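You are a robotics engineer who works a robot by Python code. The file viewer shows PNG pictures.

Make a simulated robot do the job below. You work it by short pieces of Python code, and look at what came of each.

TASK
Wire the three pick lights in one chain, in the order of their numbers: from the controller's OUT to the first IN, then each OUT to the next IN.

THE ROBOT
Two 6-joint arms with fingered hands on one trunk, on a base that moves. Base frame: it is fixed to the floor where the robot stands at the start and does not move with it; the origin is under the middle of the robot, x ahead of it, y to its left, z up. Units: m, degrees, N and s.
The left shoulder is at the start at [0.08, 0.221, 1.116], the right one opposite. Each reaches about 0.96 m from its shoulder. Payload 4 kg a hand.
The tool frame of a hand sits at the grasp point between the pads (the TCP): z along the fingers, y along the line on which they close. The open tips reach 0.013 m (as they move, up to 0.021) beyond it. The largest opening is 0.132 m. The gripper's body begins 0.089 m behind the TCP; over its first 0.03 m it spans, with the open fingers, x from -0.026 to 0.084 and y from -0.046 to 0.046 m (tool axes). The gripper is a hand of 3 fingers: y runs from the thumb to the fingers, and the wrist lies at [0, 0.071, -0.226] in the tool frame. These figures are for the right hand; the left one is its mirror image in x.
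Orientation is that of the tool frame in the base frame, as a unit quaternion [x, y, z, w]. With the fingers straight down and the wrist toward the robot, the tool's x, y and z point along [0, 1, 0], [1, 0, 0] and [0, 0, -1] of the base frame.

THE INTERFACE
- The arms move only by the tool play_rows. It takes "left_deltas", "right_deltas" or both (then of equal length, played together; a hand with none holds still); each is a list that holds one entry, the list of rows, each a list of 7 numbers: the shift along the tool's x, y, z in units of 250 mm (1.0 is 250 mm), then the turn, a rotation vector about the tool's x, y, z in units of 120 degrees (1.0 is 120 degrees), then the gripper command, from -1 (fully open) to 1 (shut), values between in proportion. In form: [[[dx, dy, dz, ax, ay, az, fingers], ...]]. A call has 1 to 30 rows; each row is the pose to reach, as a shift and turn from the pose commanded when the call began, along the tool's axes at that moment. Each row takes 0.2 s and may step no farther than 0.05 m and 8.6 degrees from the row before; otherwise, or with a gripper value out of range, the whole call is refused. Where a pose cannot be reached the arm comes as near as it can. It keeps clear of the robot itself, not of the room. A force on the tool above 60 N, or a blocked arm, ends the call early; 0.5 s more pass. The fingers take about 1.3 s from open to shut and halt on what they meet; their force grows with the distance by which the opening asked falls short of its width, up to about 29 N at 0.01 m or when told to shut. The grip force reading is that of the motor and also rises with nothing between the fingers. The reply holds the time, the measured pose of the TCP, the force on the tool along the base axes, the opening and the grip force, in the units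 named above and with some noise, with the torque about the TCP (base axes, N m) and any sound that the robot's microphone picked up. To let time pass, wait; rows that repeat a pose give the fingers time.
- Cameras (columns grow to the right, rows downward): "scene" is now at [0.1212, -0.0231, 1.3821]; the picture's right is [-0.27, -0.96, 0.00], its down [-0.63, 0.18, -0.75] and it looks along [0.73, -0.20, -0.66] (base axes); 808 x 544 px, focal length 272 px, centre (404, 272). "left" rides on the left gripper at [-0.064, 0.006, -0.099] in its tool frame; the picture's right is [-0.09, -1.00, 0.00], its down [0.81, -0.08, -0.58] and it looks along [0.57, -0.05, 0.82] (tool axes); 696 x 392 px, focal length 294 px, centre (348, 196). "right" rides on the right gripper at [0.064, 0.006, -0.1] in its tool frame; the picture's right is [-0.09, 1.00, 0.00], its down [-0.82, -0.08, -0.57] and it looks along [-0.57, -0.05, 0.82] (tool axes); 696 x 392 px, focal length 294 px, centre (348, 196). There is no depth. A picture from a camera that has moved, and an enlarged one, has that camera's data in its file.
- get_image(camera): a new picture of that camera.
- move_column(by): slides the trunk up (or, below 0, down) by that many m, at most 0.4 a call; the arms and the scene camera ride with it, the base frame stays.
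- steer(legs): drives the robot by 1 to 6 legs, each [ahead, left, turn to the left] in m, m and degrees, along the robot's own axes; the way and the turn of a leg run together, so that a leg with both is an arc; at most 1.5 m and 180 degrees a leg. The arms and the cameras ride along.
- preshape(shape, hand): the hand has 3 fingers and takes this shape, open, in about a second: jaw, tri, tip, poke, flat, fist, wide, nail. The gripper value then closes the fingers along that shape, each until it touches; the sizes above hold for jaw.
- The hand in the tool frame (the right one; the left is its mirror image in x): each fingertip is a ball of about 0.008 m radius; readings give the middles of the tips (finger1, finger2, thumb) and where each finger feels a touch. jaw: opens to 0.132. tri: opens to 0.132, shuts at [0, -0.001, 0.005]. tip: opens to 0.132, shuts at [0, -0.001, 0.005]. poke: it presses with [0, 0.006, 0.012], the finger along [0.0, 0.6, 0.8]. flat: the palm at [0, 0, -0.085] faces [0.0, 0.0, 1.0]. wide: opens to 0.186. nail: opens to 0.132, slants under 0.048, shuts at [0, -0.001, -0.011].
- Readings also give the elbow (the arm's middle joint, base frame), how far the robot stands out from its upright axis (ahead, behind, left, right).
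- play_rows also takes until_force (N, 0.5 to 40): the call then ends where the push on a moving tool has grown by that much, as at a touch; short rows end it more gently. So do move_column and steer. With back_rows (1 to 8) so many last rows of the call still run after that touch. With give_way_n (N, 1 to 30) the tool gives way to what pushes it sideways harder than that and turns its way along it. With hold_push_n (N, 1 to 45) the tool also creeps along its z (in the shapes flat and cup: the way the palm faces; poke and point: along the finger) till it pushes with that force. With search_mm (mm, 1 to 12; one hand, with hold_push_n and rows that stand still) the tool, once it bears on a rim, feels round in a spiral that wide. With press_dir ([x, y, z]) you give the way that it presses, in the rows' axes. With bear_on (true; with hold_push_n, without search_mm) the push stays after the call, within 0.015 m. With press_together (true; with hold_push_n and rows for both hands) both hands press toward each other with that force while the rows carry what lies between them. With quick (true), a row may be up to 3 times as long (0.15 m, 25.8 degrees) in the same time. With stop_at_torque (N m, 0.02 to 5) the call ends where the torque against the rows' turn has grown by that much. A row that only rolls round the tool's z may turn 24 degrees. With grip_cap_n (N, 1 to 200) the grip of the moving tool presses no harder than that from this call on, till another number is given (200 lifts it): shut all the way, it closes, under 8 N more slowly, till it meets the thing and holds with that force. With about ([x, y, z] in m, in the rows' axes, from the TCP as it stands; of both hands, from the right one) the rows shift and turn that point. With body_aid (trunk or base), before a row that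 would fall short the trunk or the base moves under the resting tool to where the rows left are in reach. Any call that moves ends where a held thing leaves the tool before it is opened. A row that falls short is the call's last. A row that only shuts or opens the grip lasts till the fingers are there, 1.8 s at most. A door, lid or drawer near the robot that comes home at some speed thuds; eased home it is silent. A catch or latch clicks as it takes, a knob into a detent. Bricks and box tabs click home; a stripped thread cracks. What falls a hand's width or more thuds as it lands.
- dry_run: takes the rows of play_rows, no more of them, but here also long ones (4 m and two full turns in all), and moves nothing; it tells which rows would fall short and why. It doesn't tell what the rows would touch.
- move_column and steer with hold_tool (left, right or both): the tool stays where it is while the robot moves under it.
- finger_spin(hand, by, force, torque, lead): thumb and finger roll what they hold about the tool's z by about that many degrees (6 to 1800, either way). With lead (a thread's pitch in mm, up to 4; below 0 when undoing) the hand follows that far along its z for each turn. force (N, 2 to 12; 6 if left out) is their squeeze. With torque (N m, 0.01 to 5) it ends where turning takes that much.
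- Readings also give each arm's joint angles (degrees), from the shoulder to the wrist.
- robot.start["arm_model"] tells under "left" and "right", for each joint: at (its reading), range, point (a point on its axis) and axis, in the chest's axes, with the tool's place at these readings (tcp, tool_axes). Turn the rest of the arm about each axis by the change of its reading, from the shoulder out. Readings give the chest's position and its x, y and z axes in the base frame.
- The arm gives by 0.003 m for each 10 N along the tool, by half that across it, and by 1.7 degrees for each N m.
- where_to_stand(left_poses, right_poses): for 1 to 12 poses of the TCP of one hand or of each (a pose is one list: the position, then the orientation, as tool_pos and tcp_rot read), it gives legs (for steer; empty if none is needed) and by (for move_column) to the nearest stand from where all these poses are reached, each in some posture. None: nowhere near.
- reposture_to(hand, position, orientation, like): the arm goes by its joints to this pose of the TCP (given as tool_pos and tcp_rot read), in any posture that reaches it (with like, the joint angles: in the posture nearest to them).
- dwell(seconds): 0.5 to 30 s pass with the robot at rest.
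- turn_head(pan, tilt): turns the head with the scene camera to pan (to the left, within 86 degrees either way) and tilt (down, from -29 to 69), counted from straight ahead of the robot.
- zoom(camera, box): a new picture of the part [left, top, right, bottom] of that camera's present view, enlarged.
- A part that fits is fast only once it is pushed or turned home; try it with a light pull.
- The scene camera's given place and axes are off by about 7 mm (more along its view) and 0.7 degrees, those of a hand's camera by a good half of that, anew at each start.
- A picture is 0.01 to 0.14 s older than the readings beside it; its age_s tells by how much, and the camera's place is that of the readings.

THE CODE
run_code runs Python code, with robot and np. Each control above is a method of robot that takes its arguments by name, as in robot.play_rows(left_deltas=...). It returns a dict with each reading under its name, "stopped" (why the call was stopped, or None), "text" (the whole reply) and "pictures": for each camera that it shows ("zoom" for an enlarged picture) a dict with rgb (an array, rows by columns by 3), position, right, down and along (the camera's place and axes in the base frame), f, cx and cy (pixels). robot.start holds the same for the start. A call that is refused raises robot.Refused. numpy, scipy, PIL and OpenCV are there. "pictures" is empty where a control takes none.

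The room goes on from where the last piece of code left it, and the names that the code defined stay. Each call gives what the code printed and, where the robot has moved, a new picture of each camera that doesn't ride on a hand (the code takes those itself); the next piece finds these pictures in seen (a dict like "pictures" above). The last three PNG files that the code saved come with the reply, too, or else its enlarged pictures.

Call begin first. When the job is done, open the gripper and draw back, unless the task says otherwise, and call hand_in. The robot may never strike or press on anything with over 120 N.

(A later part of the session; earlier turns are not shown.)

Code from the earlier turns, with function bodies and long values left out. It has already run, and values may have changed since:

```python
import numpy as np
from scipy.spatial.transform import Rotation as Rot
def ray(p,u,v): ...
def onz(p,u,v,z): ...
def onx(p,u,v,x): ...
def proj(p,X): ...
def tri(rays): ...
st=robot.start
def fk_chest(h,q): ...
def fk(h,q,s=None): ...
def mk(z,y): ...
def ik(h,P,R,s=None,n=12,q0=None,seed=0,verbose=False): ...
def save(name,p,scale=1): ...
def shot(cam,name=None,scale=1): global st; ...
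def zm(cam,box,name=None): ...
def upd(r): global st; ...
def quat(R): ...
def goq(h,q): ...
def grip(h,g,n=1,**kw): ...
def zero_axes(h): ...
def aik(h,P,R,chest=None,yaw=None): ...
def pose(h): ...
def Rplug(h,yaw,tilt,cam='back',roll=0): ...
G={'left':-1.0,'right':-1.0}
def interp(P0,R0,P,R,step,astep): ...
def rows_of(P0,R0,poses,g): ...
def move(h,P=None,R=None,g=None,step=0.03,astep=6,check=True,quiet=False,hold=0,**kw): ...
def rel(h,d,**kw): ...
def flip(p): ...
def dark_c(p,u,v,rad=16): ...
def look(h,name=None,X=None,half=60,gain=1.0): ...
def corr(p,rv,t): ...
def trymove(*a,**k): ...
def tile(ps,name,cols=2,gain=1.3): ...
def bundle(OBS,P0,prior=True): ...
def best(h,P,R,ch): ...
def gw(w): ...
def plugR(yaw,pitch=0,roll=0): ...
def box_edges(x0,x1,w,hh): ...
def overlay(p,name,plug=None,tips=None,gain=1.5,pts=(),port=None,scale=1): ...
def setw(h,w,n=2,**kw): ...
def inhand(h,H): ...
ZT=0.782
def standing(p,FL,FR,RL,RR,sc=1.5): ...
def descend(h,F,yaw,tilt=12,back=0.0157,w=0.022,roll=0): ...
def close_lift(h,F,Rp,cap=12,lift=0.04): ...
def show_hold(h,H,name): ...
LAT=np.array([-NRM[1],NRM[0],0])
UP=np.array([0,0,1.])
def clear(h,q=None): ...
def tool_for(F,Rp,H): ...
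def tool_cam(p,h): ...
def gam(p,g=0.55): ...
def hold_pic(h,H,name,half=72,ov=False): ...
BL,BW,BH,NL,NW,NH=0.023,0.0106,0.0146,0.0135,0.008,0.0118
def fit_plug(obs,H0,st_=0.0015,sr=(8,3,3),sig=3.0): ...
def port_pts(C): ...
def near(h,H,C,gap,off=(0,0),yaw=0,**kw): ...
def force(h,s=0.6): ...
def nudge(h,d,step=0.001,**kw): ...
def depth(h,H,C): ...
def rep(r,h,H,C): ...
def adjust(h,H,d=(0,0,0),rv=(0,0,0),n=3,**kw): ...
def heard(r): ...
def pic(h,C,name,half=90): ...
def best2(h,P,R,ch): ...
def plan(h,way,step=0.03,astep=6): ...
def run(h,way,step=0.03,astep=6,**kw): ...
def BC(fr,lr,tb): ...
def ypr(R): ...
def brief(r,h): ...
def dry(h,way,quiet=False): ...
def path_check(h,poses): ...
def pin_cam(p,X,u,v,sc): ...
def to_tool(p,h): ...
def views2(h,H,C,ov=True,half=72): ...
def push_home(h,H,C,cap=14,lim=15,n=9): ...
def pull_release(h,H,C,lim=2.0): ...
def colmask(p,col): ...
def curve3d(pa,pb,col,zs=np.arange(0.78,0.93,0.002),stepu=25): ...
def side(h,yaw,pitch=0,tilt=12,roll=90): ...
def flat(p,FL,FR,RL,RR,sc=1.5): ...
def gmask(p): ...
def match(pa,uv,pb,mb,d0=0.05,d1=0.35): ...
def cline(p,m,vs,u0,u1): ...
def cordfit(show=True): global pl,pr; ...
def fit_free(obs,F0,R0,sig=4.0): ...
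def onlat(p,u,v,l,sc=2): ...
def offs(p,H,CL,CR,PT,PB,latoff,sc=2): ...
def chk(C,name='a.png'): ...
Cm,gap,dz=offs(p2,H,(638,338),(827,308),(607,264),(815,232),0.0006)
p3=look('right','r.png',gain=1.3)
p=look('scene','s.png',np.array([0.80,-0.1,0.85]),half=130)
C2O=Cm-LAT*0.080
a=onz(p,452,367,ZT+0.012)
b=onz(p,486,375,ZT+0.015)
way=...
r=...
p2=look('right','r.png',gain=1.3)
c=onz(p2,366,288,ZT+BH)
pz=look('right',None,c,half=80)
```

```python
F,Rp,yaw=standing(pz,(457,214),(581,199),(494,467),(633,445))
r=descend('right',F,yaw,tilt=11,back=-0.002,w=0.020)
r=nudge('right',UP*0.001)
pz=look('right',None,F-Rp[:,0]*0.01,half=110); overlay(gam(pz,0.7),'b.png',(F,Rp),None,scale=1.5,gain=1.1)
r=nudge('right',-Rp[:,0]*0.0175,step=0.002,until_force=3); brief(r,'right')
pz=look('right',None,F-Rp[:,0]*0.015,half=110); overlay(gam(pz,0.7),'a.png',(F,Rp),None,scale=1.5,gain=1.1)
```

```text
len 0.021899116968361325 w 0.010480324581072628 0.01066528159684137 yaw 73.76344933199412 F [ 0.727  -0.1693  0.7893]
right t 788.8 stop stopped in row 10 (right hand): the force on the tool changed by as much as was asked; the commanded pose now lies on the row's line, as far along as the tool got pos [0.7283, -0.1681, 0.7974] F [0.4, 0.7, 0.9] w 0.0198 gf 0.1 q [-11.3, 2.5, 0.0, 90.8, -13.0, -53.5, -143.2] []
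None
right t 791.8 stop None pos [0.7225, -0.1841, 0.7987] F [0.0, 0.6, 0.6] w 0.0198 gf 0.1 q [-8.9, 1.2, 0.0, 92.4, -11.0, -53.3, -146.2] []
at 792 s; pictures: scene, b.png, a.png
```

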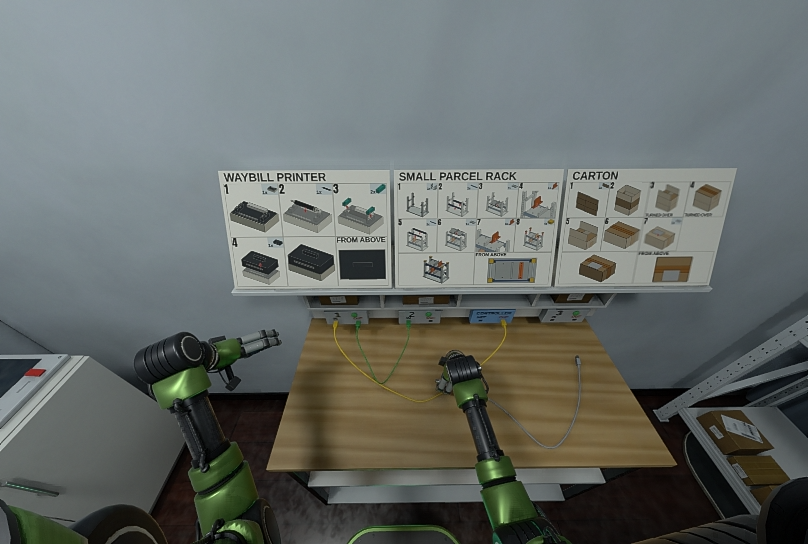

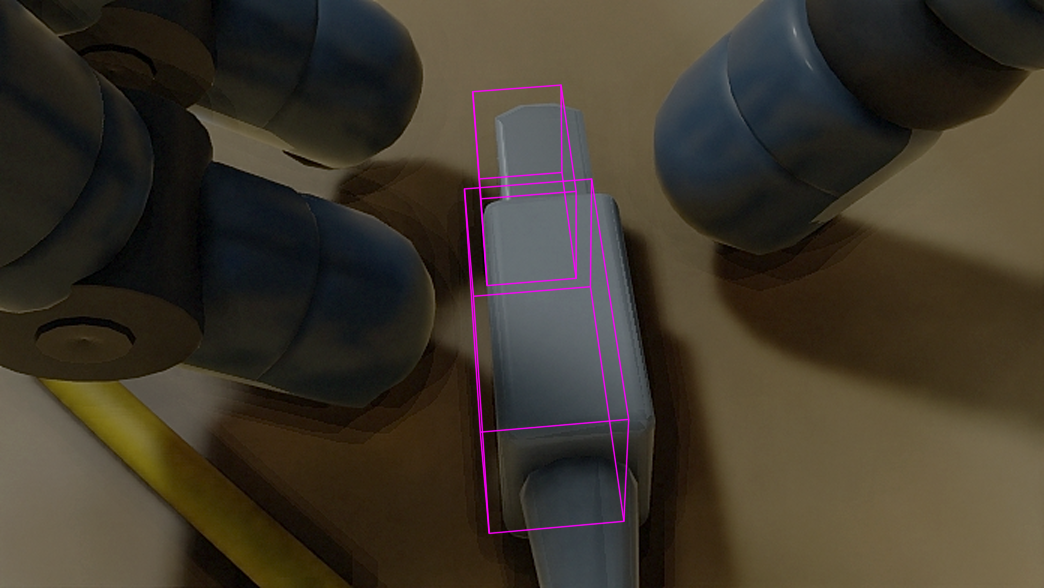

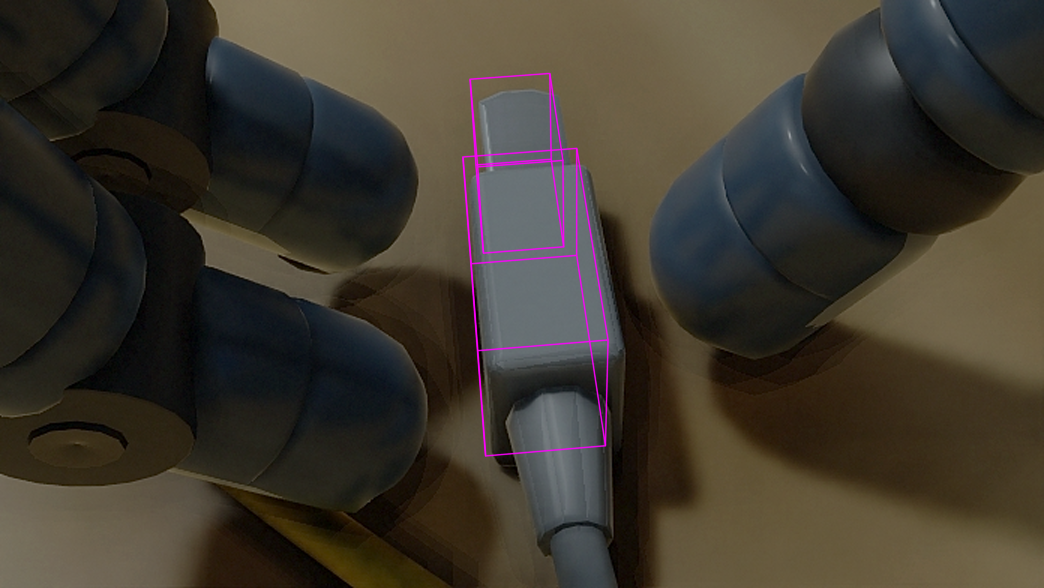

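```python
F=F-Rp[:,0]*0.0012
r=nudge('right',-Rp[:,0]*0.0013-UP*0.0008-Rp[:,1]*0.0006)
H=close_lift('right',F,Rp,cap=12,lift=0.05)
q=hold_pic('right',H,'a.png',ov=True,half=80)
p2=look('right','r.png',gain=1.3)
```

```text
right t 793.7 stop None pos [0.7251, -0.1856, 0.7969] F [-0.7, 0.5, 3.8] w 0.0059 gf 12.4 q [-8.7, 1.5, 0.0, 92.1, -10.9, -53.3, -146.3] []
[[0.0116, 0.0124, 0.0056], [-0.012, 0.0122, 0.0065], [0.0001, -0.0108, 0.0041]] [[0.011, 0.0074, 0.0047], [-0.011, 0.0067, 0.0055], [-0.0001, -0.0047, 0.0044]]
right t 795.5 stop None pos [0.7224, -0.1849, 0.8468] F [0.0, -0.8, -0.4] w 0.0057 gf 12.3 q [-8.8, 1.3, 0.0, 100.4, -10.0, -61.2, -148.0] []
[[0.0107, 0.0072, 0.0052], [-0.0111, 0.0054, 0.0043], [0.0, -0.0048, 0.0035]]
at 796 s; pictures: scene, a.png, r.png
```

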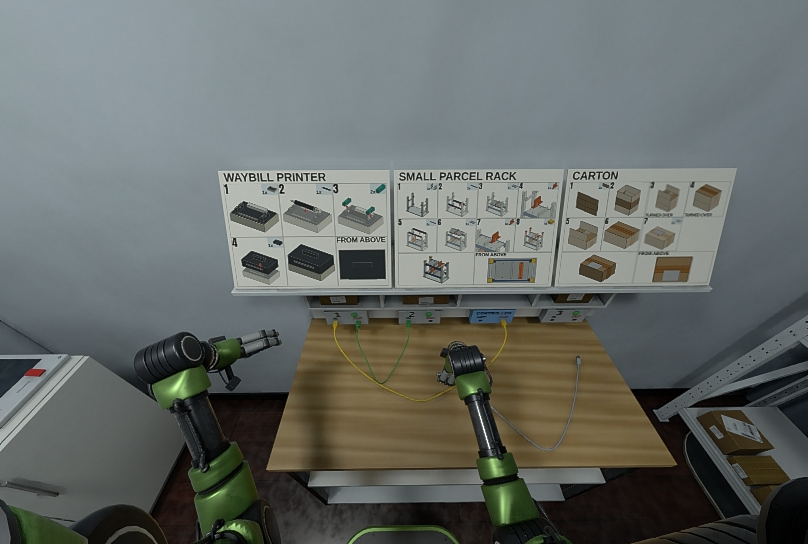

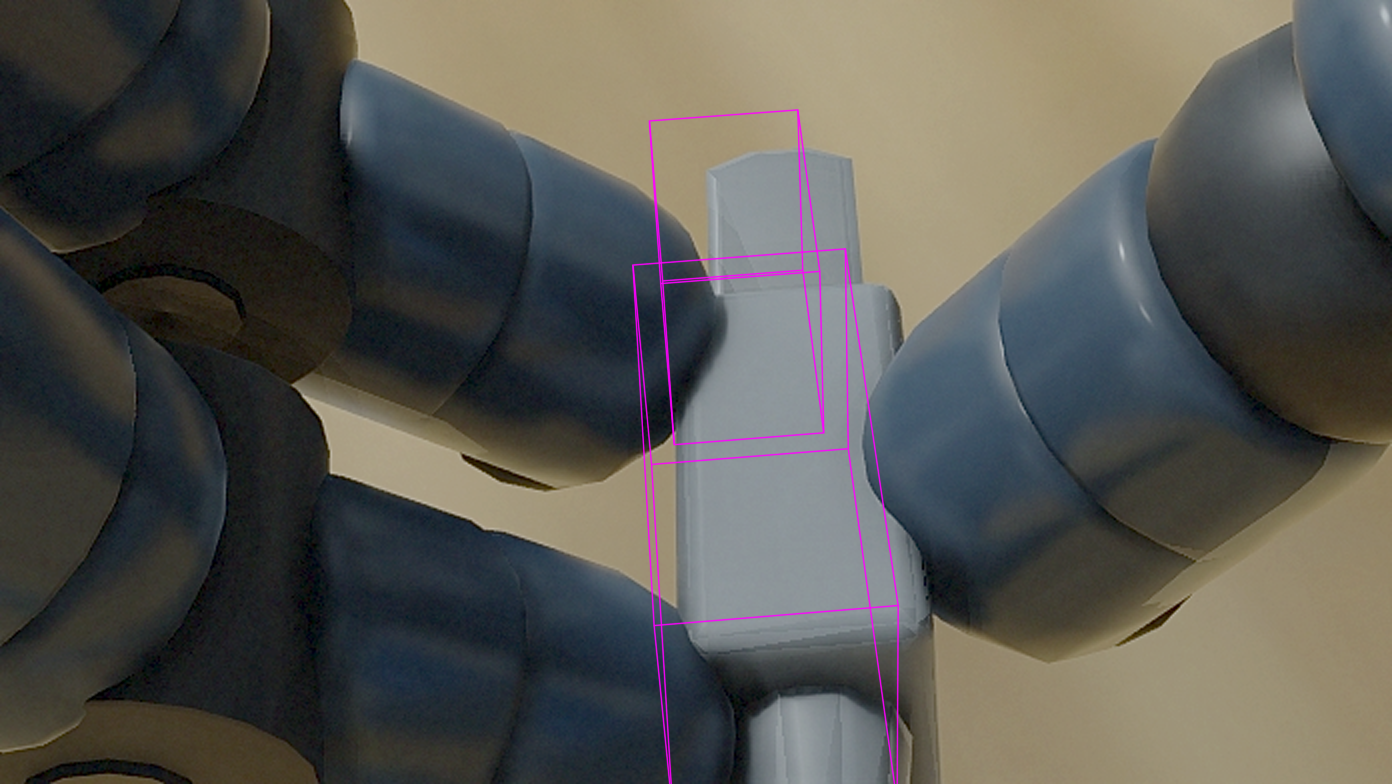

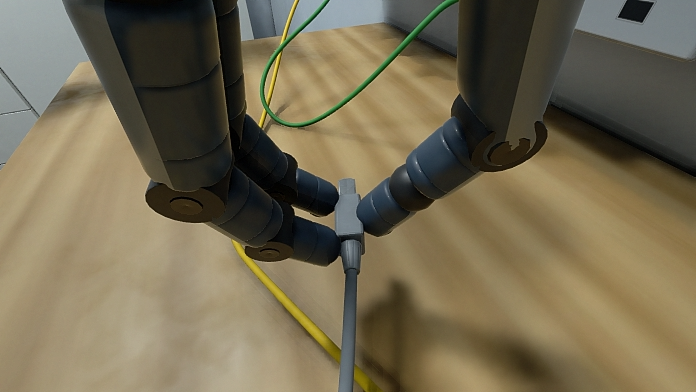

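```python
way=[(np.array([0.73,-0.18,0.90]),Rplug('right',45,18,roll=15)),(np.array([0.74,-0.17,0.93]),Rplug('right',15,20,roll=50)),(np.array([0.78,-0.16,0.95]),Rplug('right',0,16,roll=92))]
if dry('right',way): r=run('right',way,step=0.012,astep=4); print(r.get('right_touch'))
p=look('scene','s.png',np.array([0.72,-0.4,0.79]),half=170)
p2=look('right','r.png',gain=1.3)
```

```text
dry: every row is in reach
right fingertips at the last pose, as now bent (base frame): [[0.771, -0.153, 0.963], [0.794, -0.158, 0.963], [0.782, -0.156, 0.94]]
right t 803.0 stop None pos [0.7813, -0.1612, 0.9487] F [0.0, 0.6, -1.0] w 0.0056 gf 11.9 q [14.0, 14.3, 0.0, 75.1, 51.6, -87.1, -87.9] []
[[0.0114, 0.0069, 0.0054], [-0.0115, 0.0065, 0.0059], [-0.0006, -0.0047, 0.0047]]
at 803 s; pictures: scene, s.png, r.png
```

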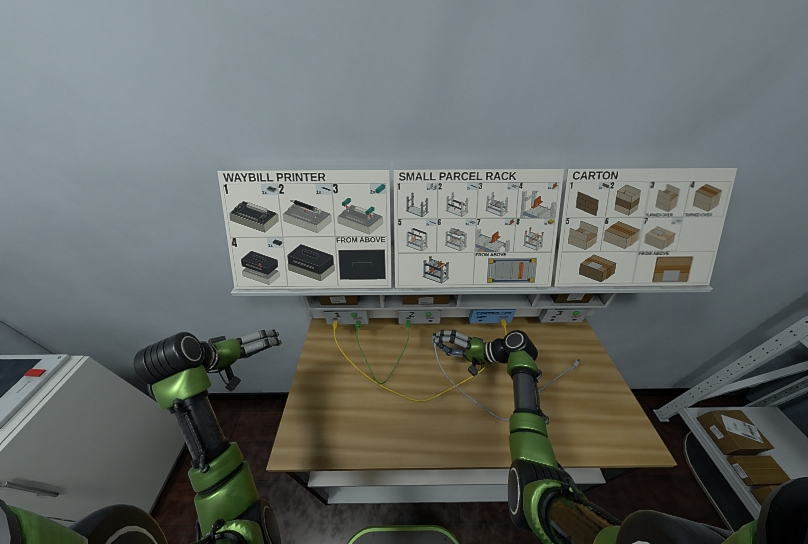

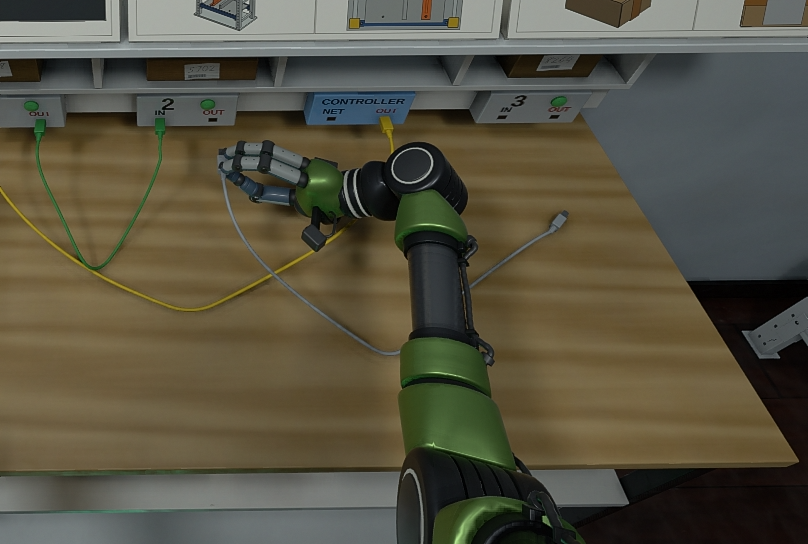

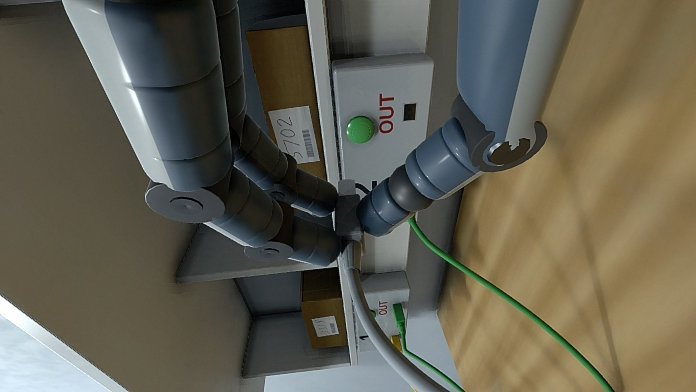

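```python
P,R=pose('right'); move('right',P+[0,0,0.035],R,step=0.015)
setw('left',0.06)
way=[(np.array([0.70,0.15,1.05]),side('left',-5,5,20,roll=70)),(np.array([0.715,-0.01,1.0]),side('left',-12,0,10))]
for P_,R_ in way: print(aik('left',P_,R_)[:1])
if dry('left',way): r=run('left',way,step=0.025,astep=6)
Fi,Ri=inhand('right',H)
pL=look('left',None,Fi-Ri[:,0]*0.005,half=50); overlay(gam(pL,0.5),'b.png',None,None,scale=2,gain=1.1)
q=hold_pic('right',H,'a.png',ov=False,half=80); print(st.get('right_touch'))
```

```text
right t 804.1 stop None pos [0.7817, -0.1611, 0.9845] F [0.5, 0.0, -1.2] w 0.0056 gf 12.7 q [14.1, 14.0, 0.0, 81.4, 51.7, -91.1, -83.3] []
[(np.float64(5.2), array([  22.5,    9.4,    0. ,  109.9,   36.5, -109.8,  -87.5]))]
[(np.float64(13.5), array([   4.8,   15.2,    0. ,   83. ,   50.5, -101.5,  -89.1]))]
dry: every row is in reach
left fingertips at the last pose, as now bent (base frame): [[0.703, -0.014, 1.038], [0.727, -0.015, 1.038], [0.715, -0.013, 0.961]]
left t 810.0 stop None pos [0.7144, -0.0099, 0.9987] F [-0.3, -0.9, 0.5] w 0.0595 gf 0.0 q [4.8, 15.0, 0.0, 83.5, 50.8, -101.8, -88.7] []
[[0.0105, 0.008, 0.0037], [-0.0094, 0.0081, 0.0129], [0.0007, -0.0029, 0.0047]]
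at 810 s; pictures: scene, b.png, a.png
```

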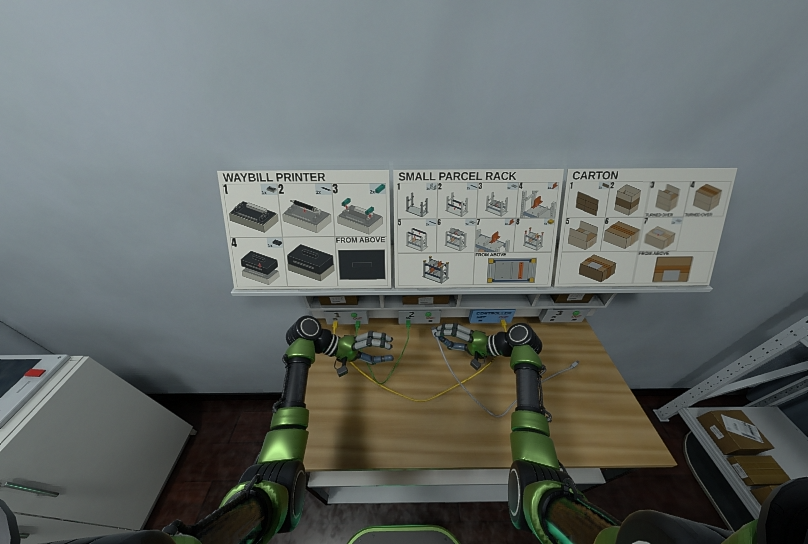

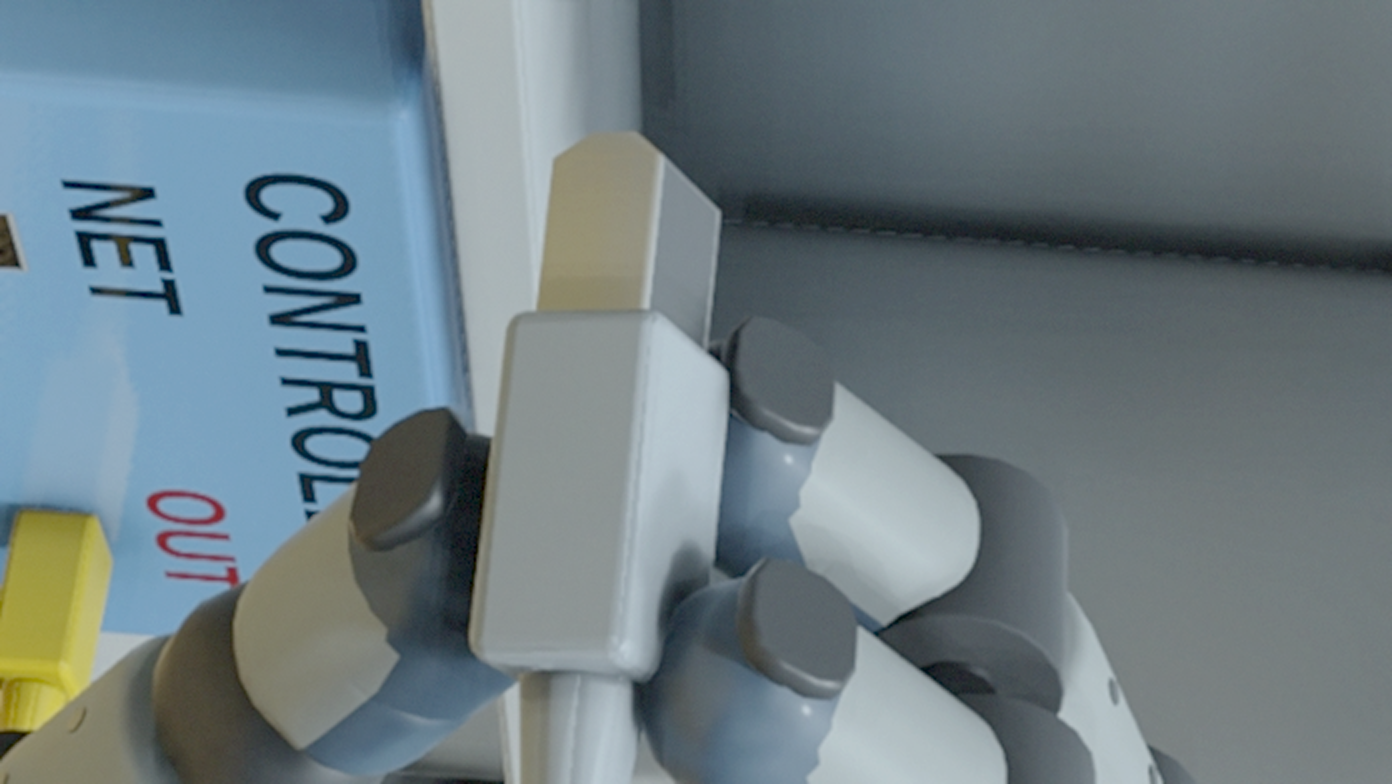

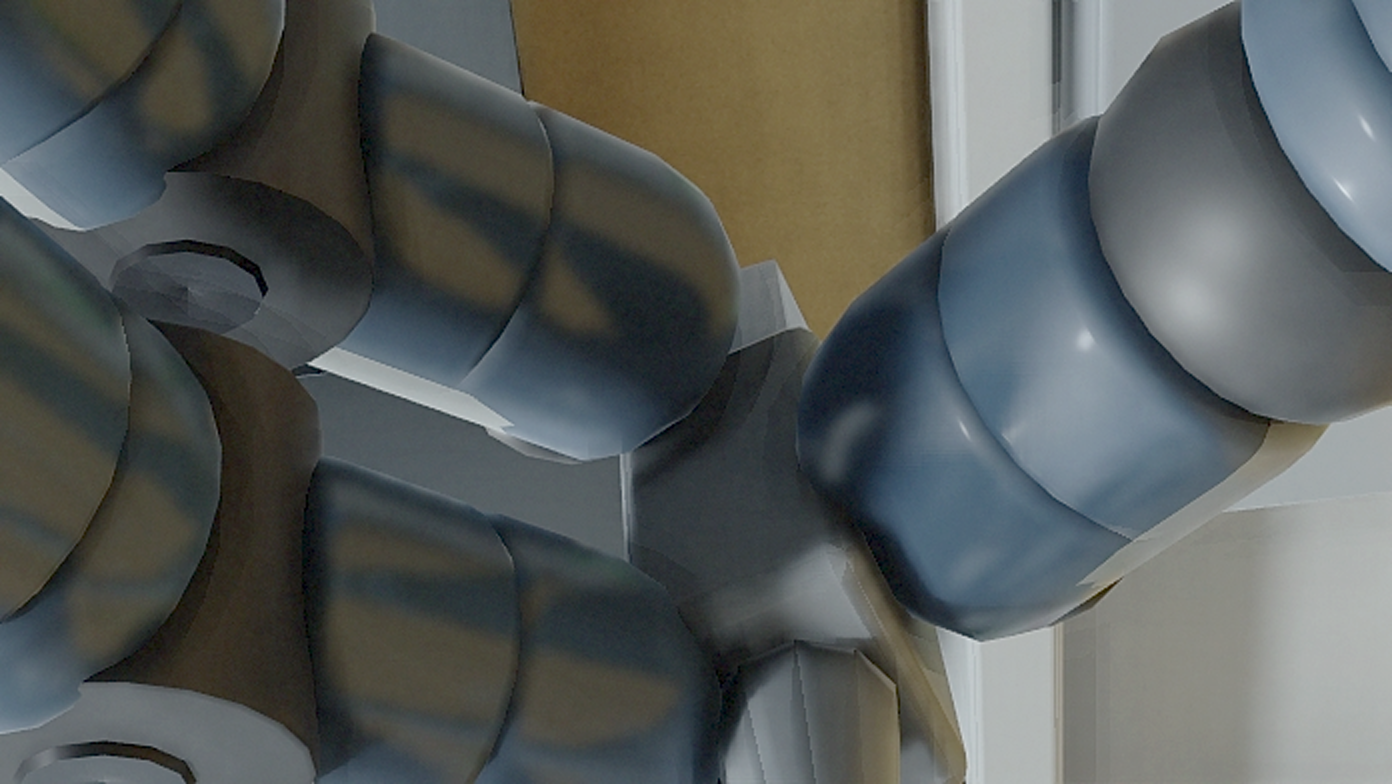

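```python
obs=[(q,2,1,[('CR',778,262),('bFRT',808,328),('bRRT',846,562),('bRRB',965,765)]),
     (to_tool(pL,'right'),2,40,[('bFLB',648,313),('bFRB',512,316),('bRLB',620,668),('bRRB',473,650),('bFLT',726,370),('CLB',663,157),('CRB',554,158),('CL',720,212)])]
H0=H; H=fit_free(obs,H[0],H[1]); print(H0[0],H[0],np.degrees(Rot.from_matrix(H0[1].T@H[1]).as_rotvec()))
overlay(gam(q),'a.png',H,None,scale=2,gain=1.2)
Fi,Ri=inhand('right',H); print(Fi,ypr(Ri))
print(st['right_fingertips'],st['right_gripper_width'])
cordfit()
```

```text
F [-0.0105  0.0005  0.0187] ypr [-179.6   29.8  158.1] offs [-0. -0. 28. -3.] res [  4.   2.  -3.   2.  -1. -13.  -0.  11.   3.   2.   1.   2.  -5. -16.
   1.  -0.   1.   6.  -2.   1.  -4.   3.   5.   3.]
[-0.0132  0.0027  0.0104] [-0.0105  0.0005  0.0187] [-21.6915  18.428    3.329 ]
[ 0.7971 -0.1465  0.9855] (np.float64(14.0), np.float64(-0.0), np.float64(70.3))
[[0.0124, 0.0125, 0.0062], [-0.0118, 0.0087, 0.0048], [-0.0003, -0.0083, 0.0027]] 0.0046
at 810 s; pictures: a.png, r.png, l.png
```

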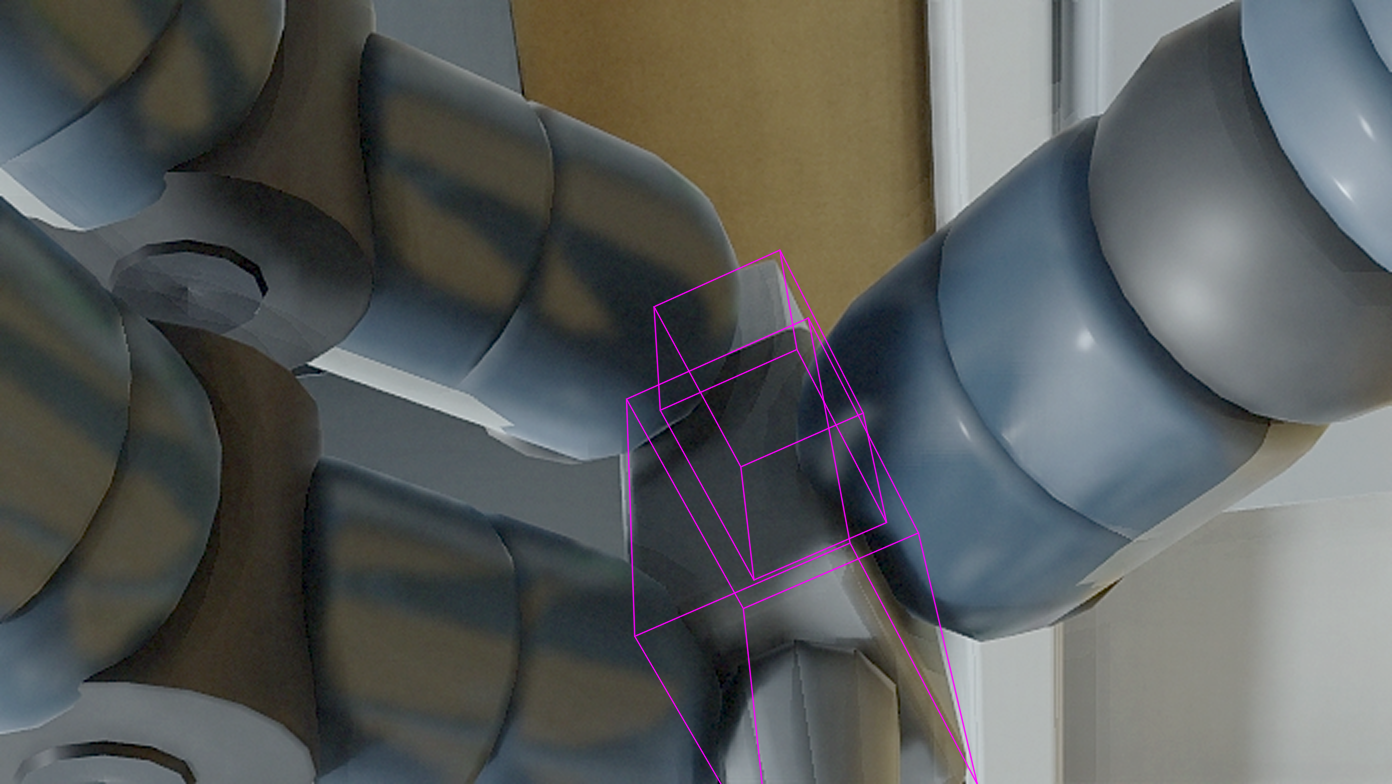

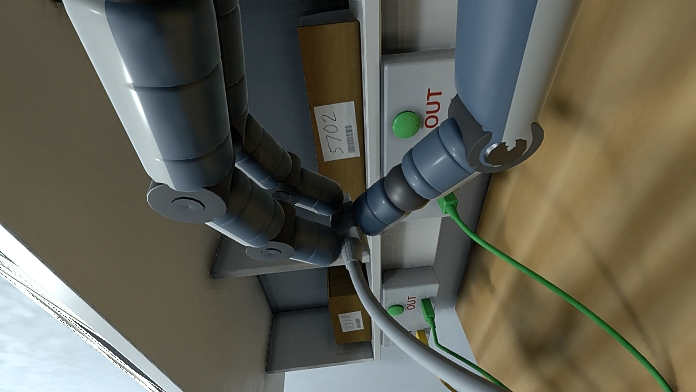

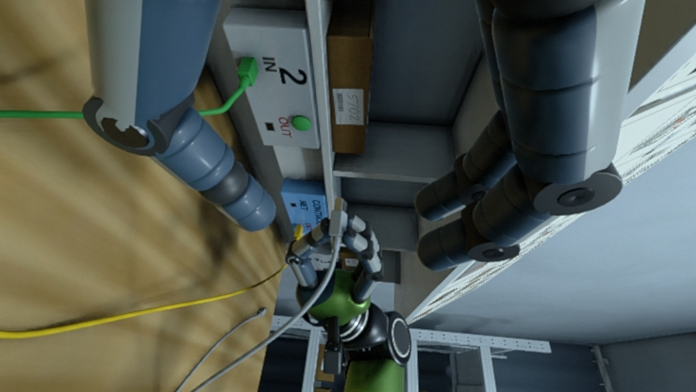

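```python
prz=look('right',None,Fi-Ri[:,0]*0.06-UP*0.01,half=120); overlay(gam(prz,0.7),'a.png',None,None,scale=1.5,gain=1.1)
plz=look('left',None,Fi-Ri[:,0]*0.06-UP*0.01,half=90); overlay(gam(plz,0.7),'b.png',None,None,scale=1.5,gain=1.1)
print(pose('left')[0],pose('right')[0])
```

```text
[ 0.7144 -0.0099  0.9987] [ 0.7819 -0.1616  0.9845]
at 810 s; pictures: a.png, b.png
```

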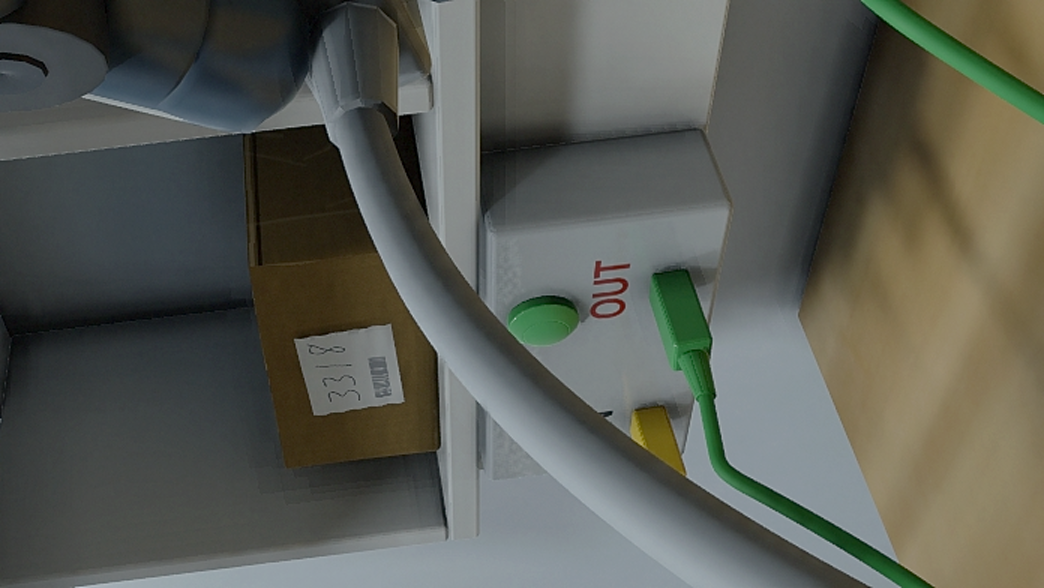

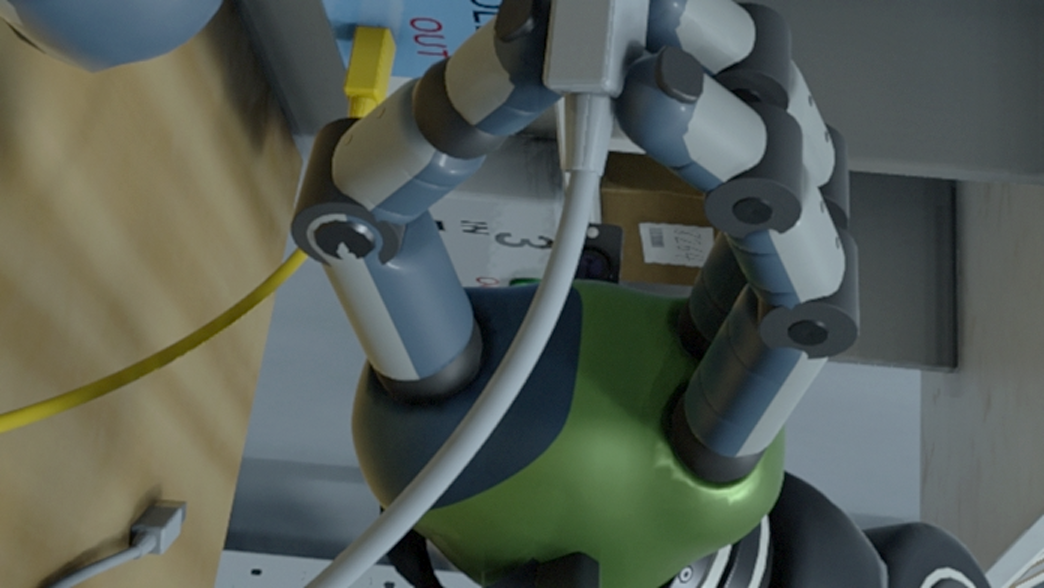

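```python
def match2(pa,A,pb,B,sa=1.5,sb=1.5,d0=0.04,d1=0.3):
    B=np.array(B,float)/sb; t=np.linspace(0,len(B)-1,400); Bd=np.c_[np.interp(t,range(len(B)),B[:,0]),np.interp(t,range(len(B)),B[:,1])]; out=[]
    for u,v in A:
        o,d=ray(pa,u/sa,v/sa); ds=np.arange(d0,d1,0.0002); X=np.array(o)+ds[:,None]*np.array(d)/np.linalg.norm(d)
        px=np.array([proj(pb,x) for x in X]); e=np.linalg.norm(px[:,None]-Bd[None],axis=2).min(1); i=np.argmin(e); out.append((X[i],e[i],ds[i]))
    return out
A=[(358,125),(372,175),(392,225),(425,280),(470,340),(520,390),(580,443),(650,500),(720,550),(780,586)]
B=[(586,120),(583,172),(575,220),(560,275),(537,330),(500,395),(455,455),(410,510),(360,560),(330,586)]
res=match2(prz,A,plz,B)
for X,e,dd in res: print(X.round(4),round(e,1),round(dd,3),round(np.linalg.norm(X-Fi),4),np.round(proj(plz,X)*1.5))
print(Fi-Ri[:,0]*0.035)
```

```text
[ 0.7565 -0.1641  0.9858] 0.1 0.098 0.0443 [570. 238.]
[ 0.7521 -0.1639  0.9853] 0.1 0.095 0.0483 [563. 264.]
[ 0.7478 -0.1639  0.9844] 0.1 0.093 0.0523 [554. 290.]
[ 0.7426 -0.165   0.9827] 0.3 0.089 0.0576 [539. 324.]
[ 0.7376 -0.166   0.9806] 0.2 0.086 0.0628 [521. 358.]
[ 0.7331 -0.168   0.9784] 0.2 0.083 0.0679 [503. 390.]
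[ 0.7291 -0.1691  0.9758] 0.3 0.08 0.0723 [483. 417.]
[ 0.725  -0.1708  0.9732] 0.1 0.078 0.077 [462. 446.]
[ 0.7216 -0.1724  0.9707] 0.5 0.075 0.0811 [444. 470.]
[ 0.7193 -0.1738  0.9688] 0.3 0.074 0.0842 [429. 487.]
[ 0.7632 -0.155   0.9855]
at 810 s; pictures: none, as the robot has not moved
```

```python
Xb=Fi-Ri[:,0]*0.035
print(proj(prz,Xb)*1.5,proj(plz,Xb)*1.5)
prz2=pin_cam(prz,Xb,362,122,1.5); plz2=pin_cam(plz,Xb,583,172,1.5)
res=match2(prz2,A,plz2,B)
for X,e,dd in res: print(X.round(4),round(e,1),round(dd,3),round(np.linalg.norm(X-Fi),4),np.round(proj(plz2,X)*1.5))
print([round(0.0042*prz['f']*1.5/w,3) for w in (52,60,68,76)])
```

```text
[360.0357 127.6674] [571.3863 174.5583]
[ 0.7685 -0.1477  0.9857] 0.9 0.118 0.0286 [587. 120.]
[ 0.7575 -0.1555  0.9853] 0.1 0.105 0.0406 [577. 207.]
[ 0.7513 -0.1578  0.9843] 0.0 0.1 0.0472 [566. 251.]
[ 0.7449 -0.1605  0.9827] 0.2 0.094 0.0541 [551. 297.]
[ 0.739  -0.1627  0.9805] 0.3 0.09 0.0605 [532. 339.]
[ 0.7344 -0.1646  0.9782] 0.3 0.086 0.0657 [513. 372.]
[ 0.7298 -0.1668  0.9757] 0.4 0.083 0.071 [493. 405.]
[ 0.7258 -0.1683  0.9729] 0.1 0.08 0.0757 [471. 433.]
[ 0.7223 -0.1699  0.9703] 0.3 0.078 0.0799 [452. 458.]
[ 0.7198 -0.1715  0.9683] 0.2 0.076 0.0831 [437. 477.]
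[0.103, 0.089, 0.078, 0.07]
at 810 s; pictures: none, as the robot has not moved
```

```python
Xc=np.array([0.7305,-0.1675,0.976]); Rl=side('left',19,30,0); Pl=Xc-Rl[:,2]*0.003
setw('left',0.035)
way=[(Pl-Rl[:,2]*0.06,Rl),(Pl-Rl[:,2]*0.025,Rl)]
print(aik('left',Pl,Rl)[:2])
if dry('left',way+[(Pl,Rl)]): r=run('left',way,step=0.012,astep=5); print(r.get('left_touch'),r.get('right_touch'))
prz=look('right',None,Xc,half=130); overlay(gam(prz,0.7),'a.png',None,None,scale=1.5,gain=1.1,pts=[x for x,_,_ in res[2:]])
plz=look('left',None,Xc,half=110); overlay(gam(plz,0.7),'b.png',None,None,scale=1.5,gain=1.1,pts=[x for x,_,_ in res[2:]]+[Xb])
psz=look('scene',None,Xc,half=30); overlay(gam(psz,0.7),'c.png',None,None,scale=1.5,gain=1.1)
```

```text
[(np.float64(52.9), array([-19.9,   2.2,   0. ,  94.1,  33. , -49. , -77.8])), (np.float64(17.0), array([ -19.9,    2.2,    0. ,   94.1, -147. ,   49. ,  102.2]))]
dry: every row is in reach
left fingertips at the last pose, as now bent (base frame): [[0.708, -0.179, 0.993], [0.728, -0.171, 1.004], [0.743, -0.165, 0.953]]
left t 814.5 stop None pos [0.7215, -0.1416, 0.9772] F [0.1, -0.9, 0.3] w 0.036 gf 0.0 q [-17.3, -0.5, 0.0, 97.3, 35.0, -50.6, -80.3] []
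None [[0.0109, 0.008, 0.0035], [-0.0104, 0.0082, 0.0134], [0.0014, -0.0031, 0.0042]]
at 814 s; pictures: scene, a.png, b.png, c.png
```

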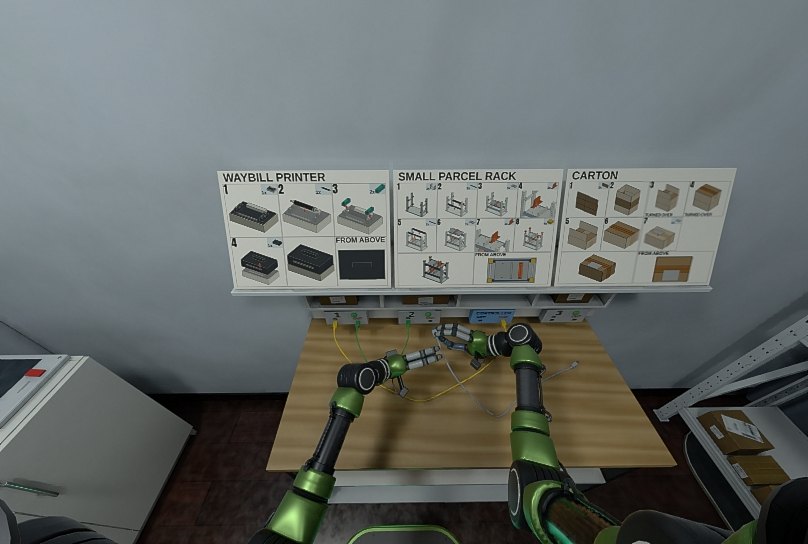

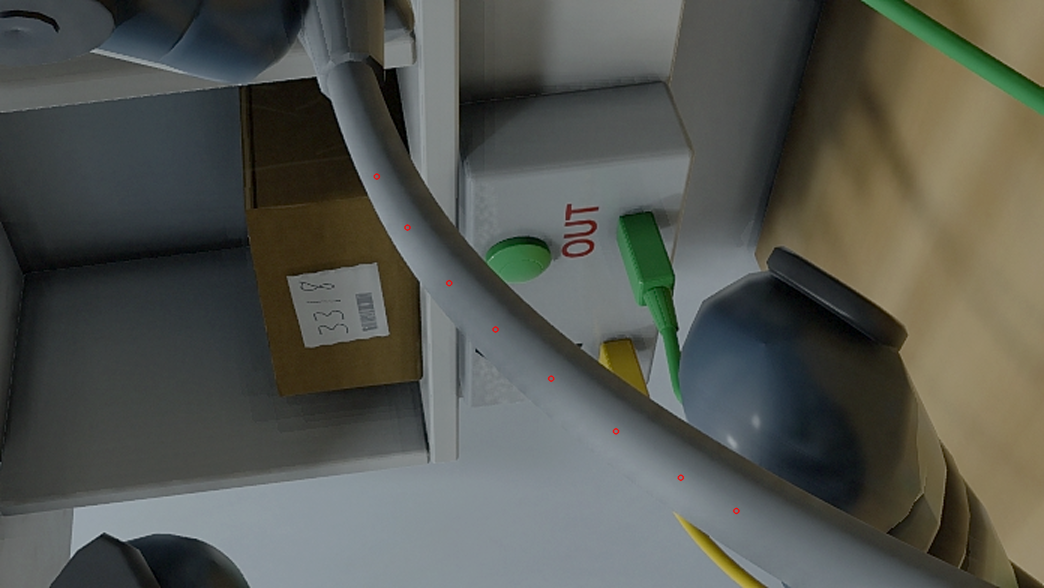

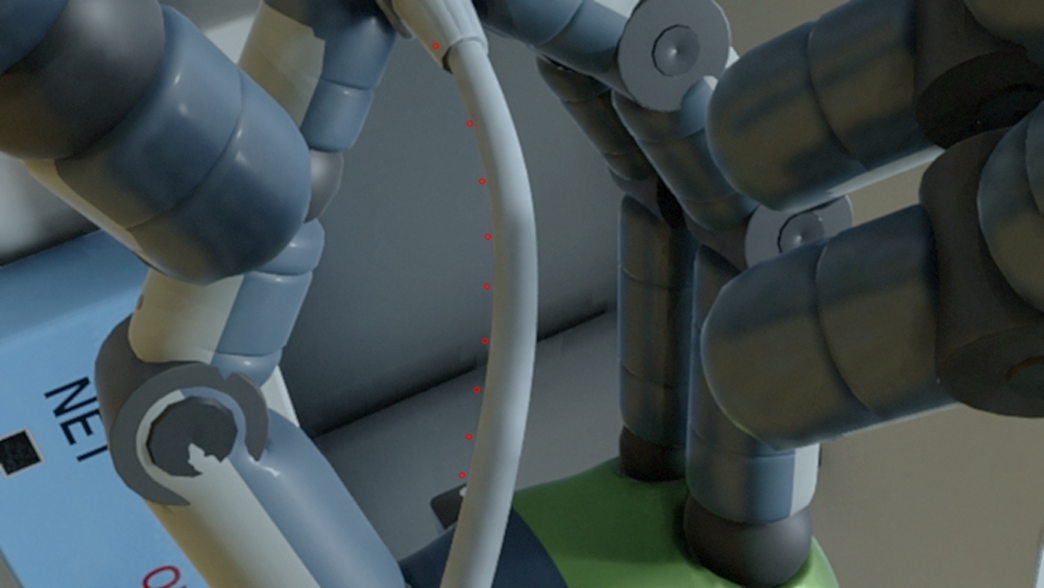

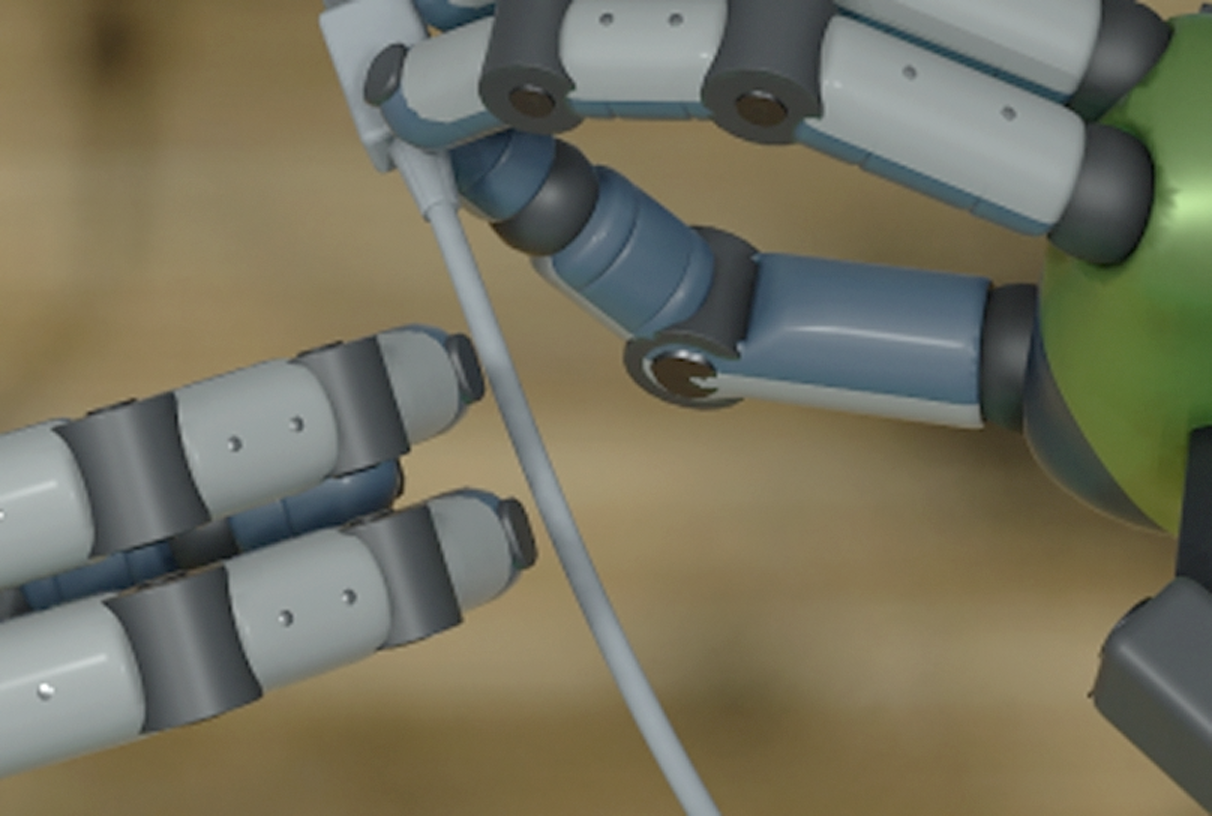

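```python
r=move('left',Pl,Rl,step=0.005)
psz=look('scene',None,Xc,half=30); overlay(gam(psz,0.7),'c.png',None,None,scale=1.5,gain=1.1)
r=setw('left',0.012,3)
plz=look('left',None,Xc,half=100); overlay(gam(plz,0.7),'a.png',None,None,scale=1.5,gain=1.1)
G['left']=1.0; r=grip('left',1.0,3,grip_cap_n=7); brief(r,'left'); print(r['left_fingertips'],r.get('right_touch'),r['right_gripper_width'])
plz=look('left',None,Xc,half=100); overlay(gam(plz,0.7),'b.png',None,None,scale=1.5,gain=1.1)
```

```text
left t 815.9 stop None pos [0.7285, -0.1652, 0.9748] F [0.1, -0.2, -0.5] w 0.036 gf 0.0 q [-20.1, 2.0, 0.0, 94.3, 33.4, -48.9, -78.4] []
left t 819.8 stop None pos [0.7284, -0.1649, 0.9749] F [-0.2, -0.5, 0.1] w 0.0003 gf 6.4 q [-20.1, 1.9, 0.0, 94.4, 33.4, -48.9, -78.3] []
[[-0.0122, 0.0069, 0.0061], [0.0118, 0.0045, 0.0064], [-0.0006, -0.0075, 0.0054]] [[0.0106, 0.0072, 0.0037], [-0.0101, 0.0077, 0.0128], [0.0012, -0.003, 0.0055]] 0.005
at 820 s; pictures: scene, c.png, a.png, b.png
```

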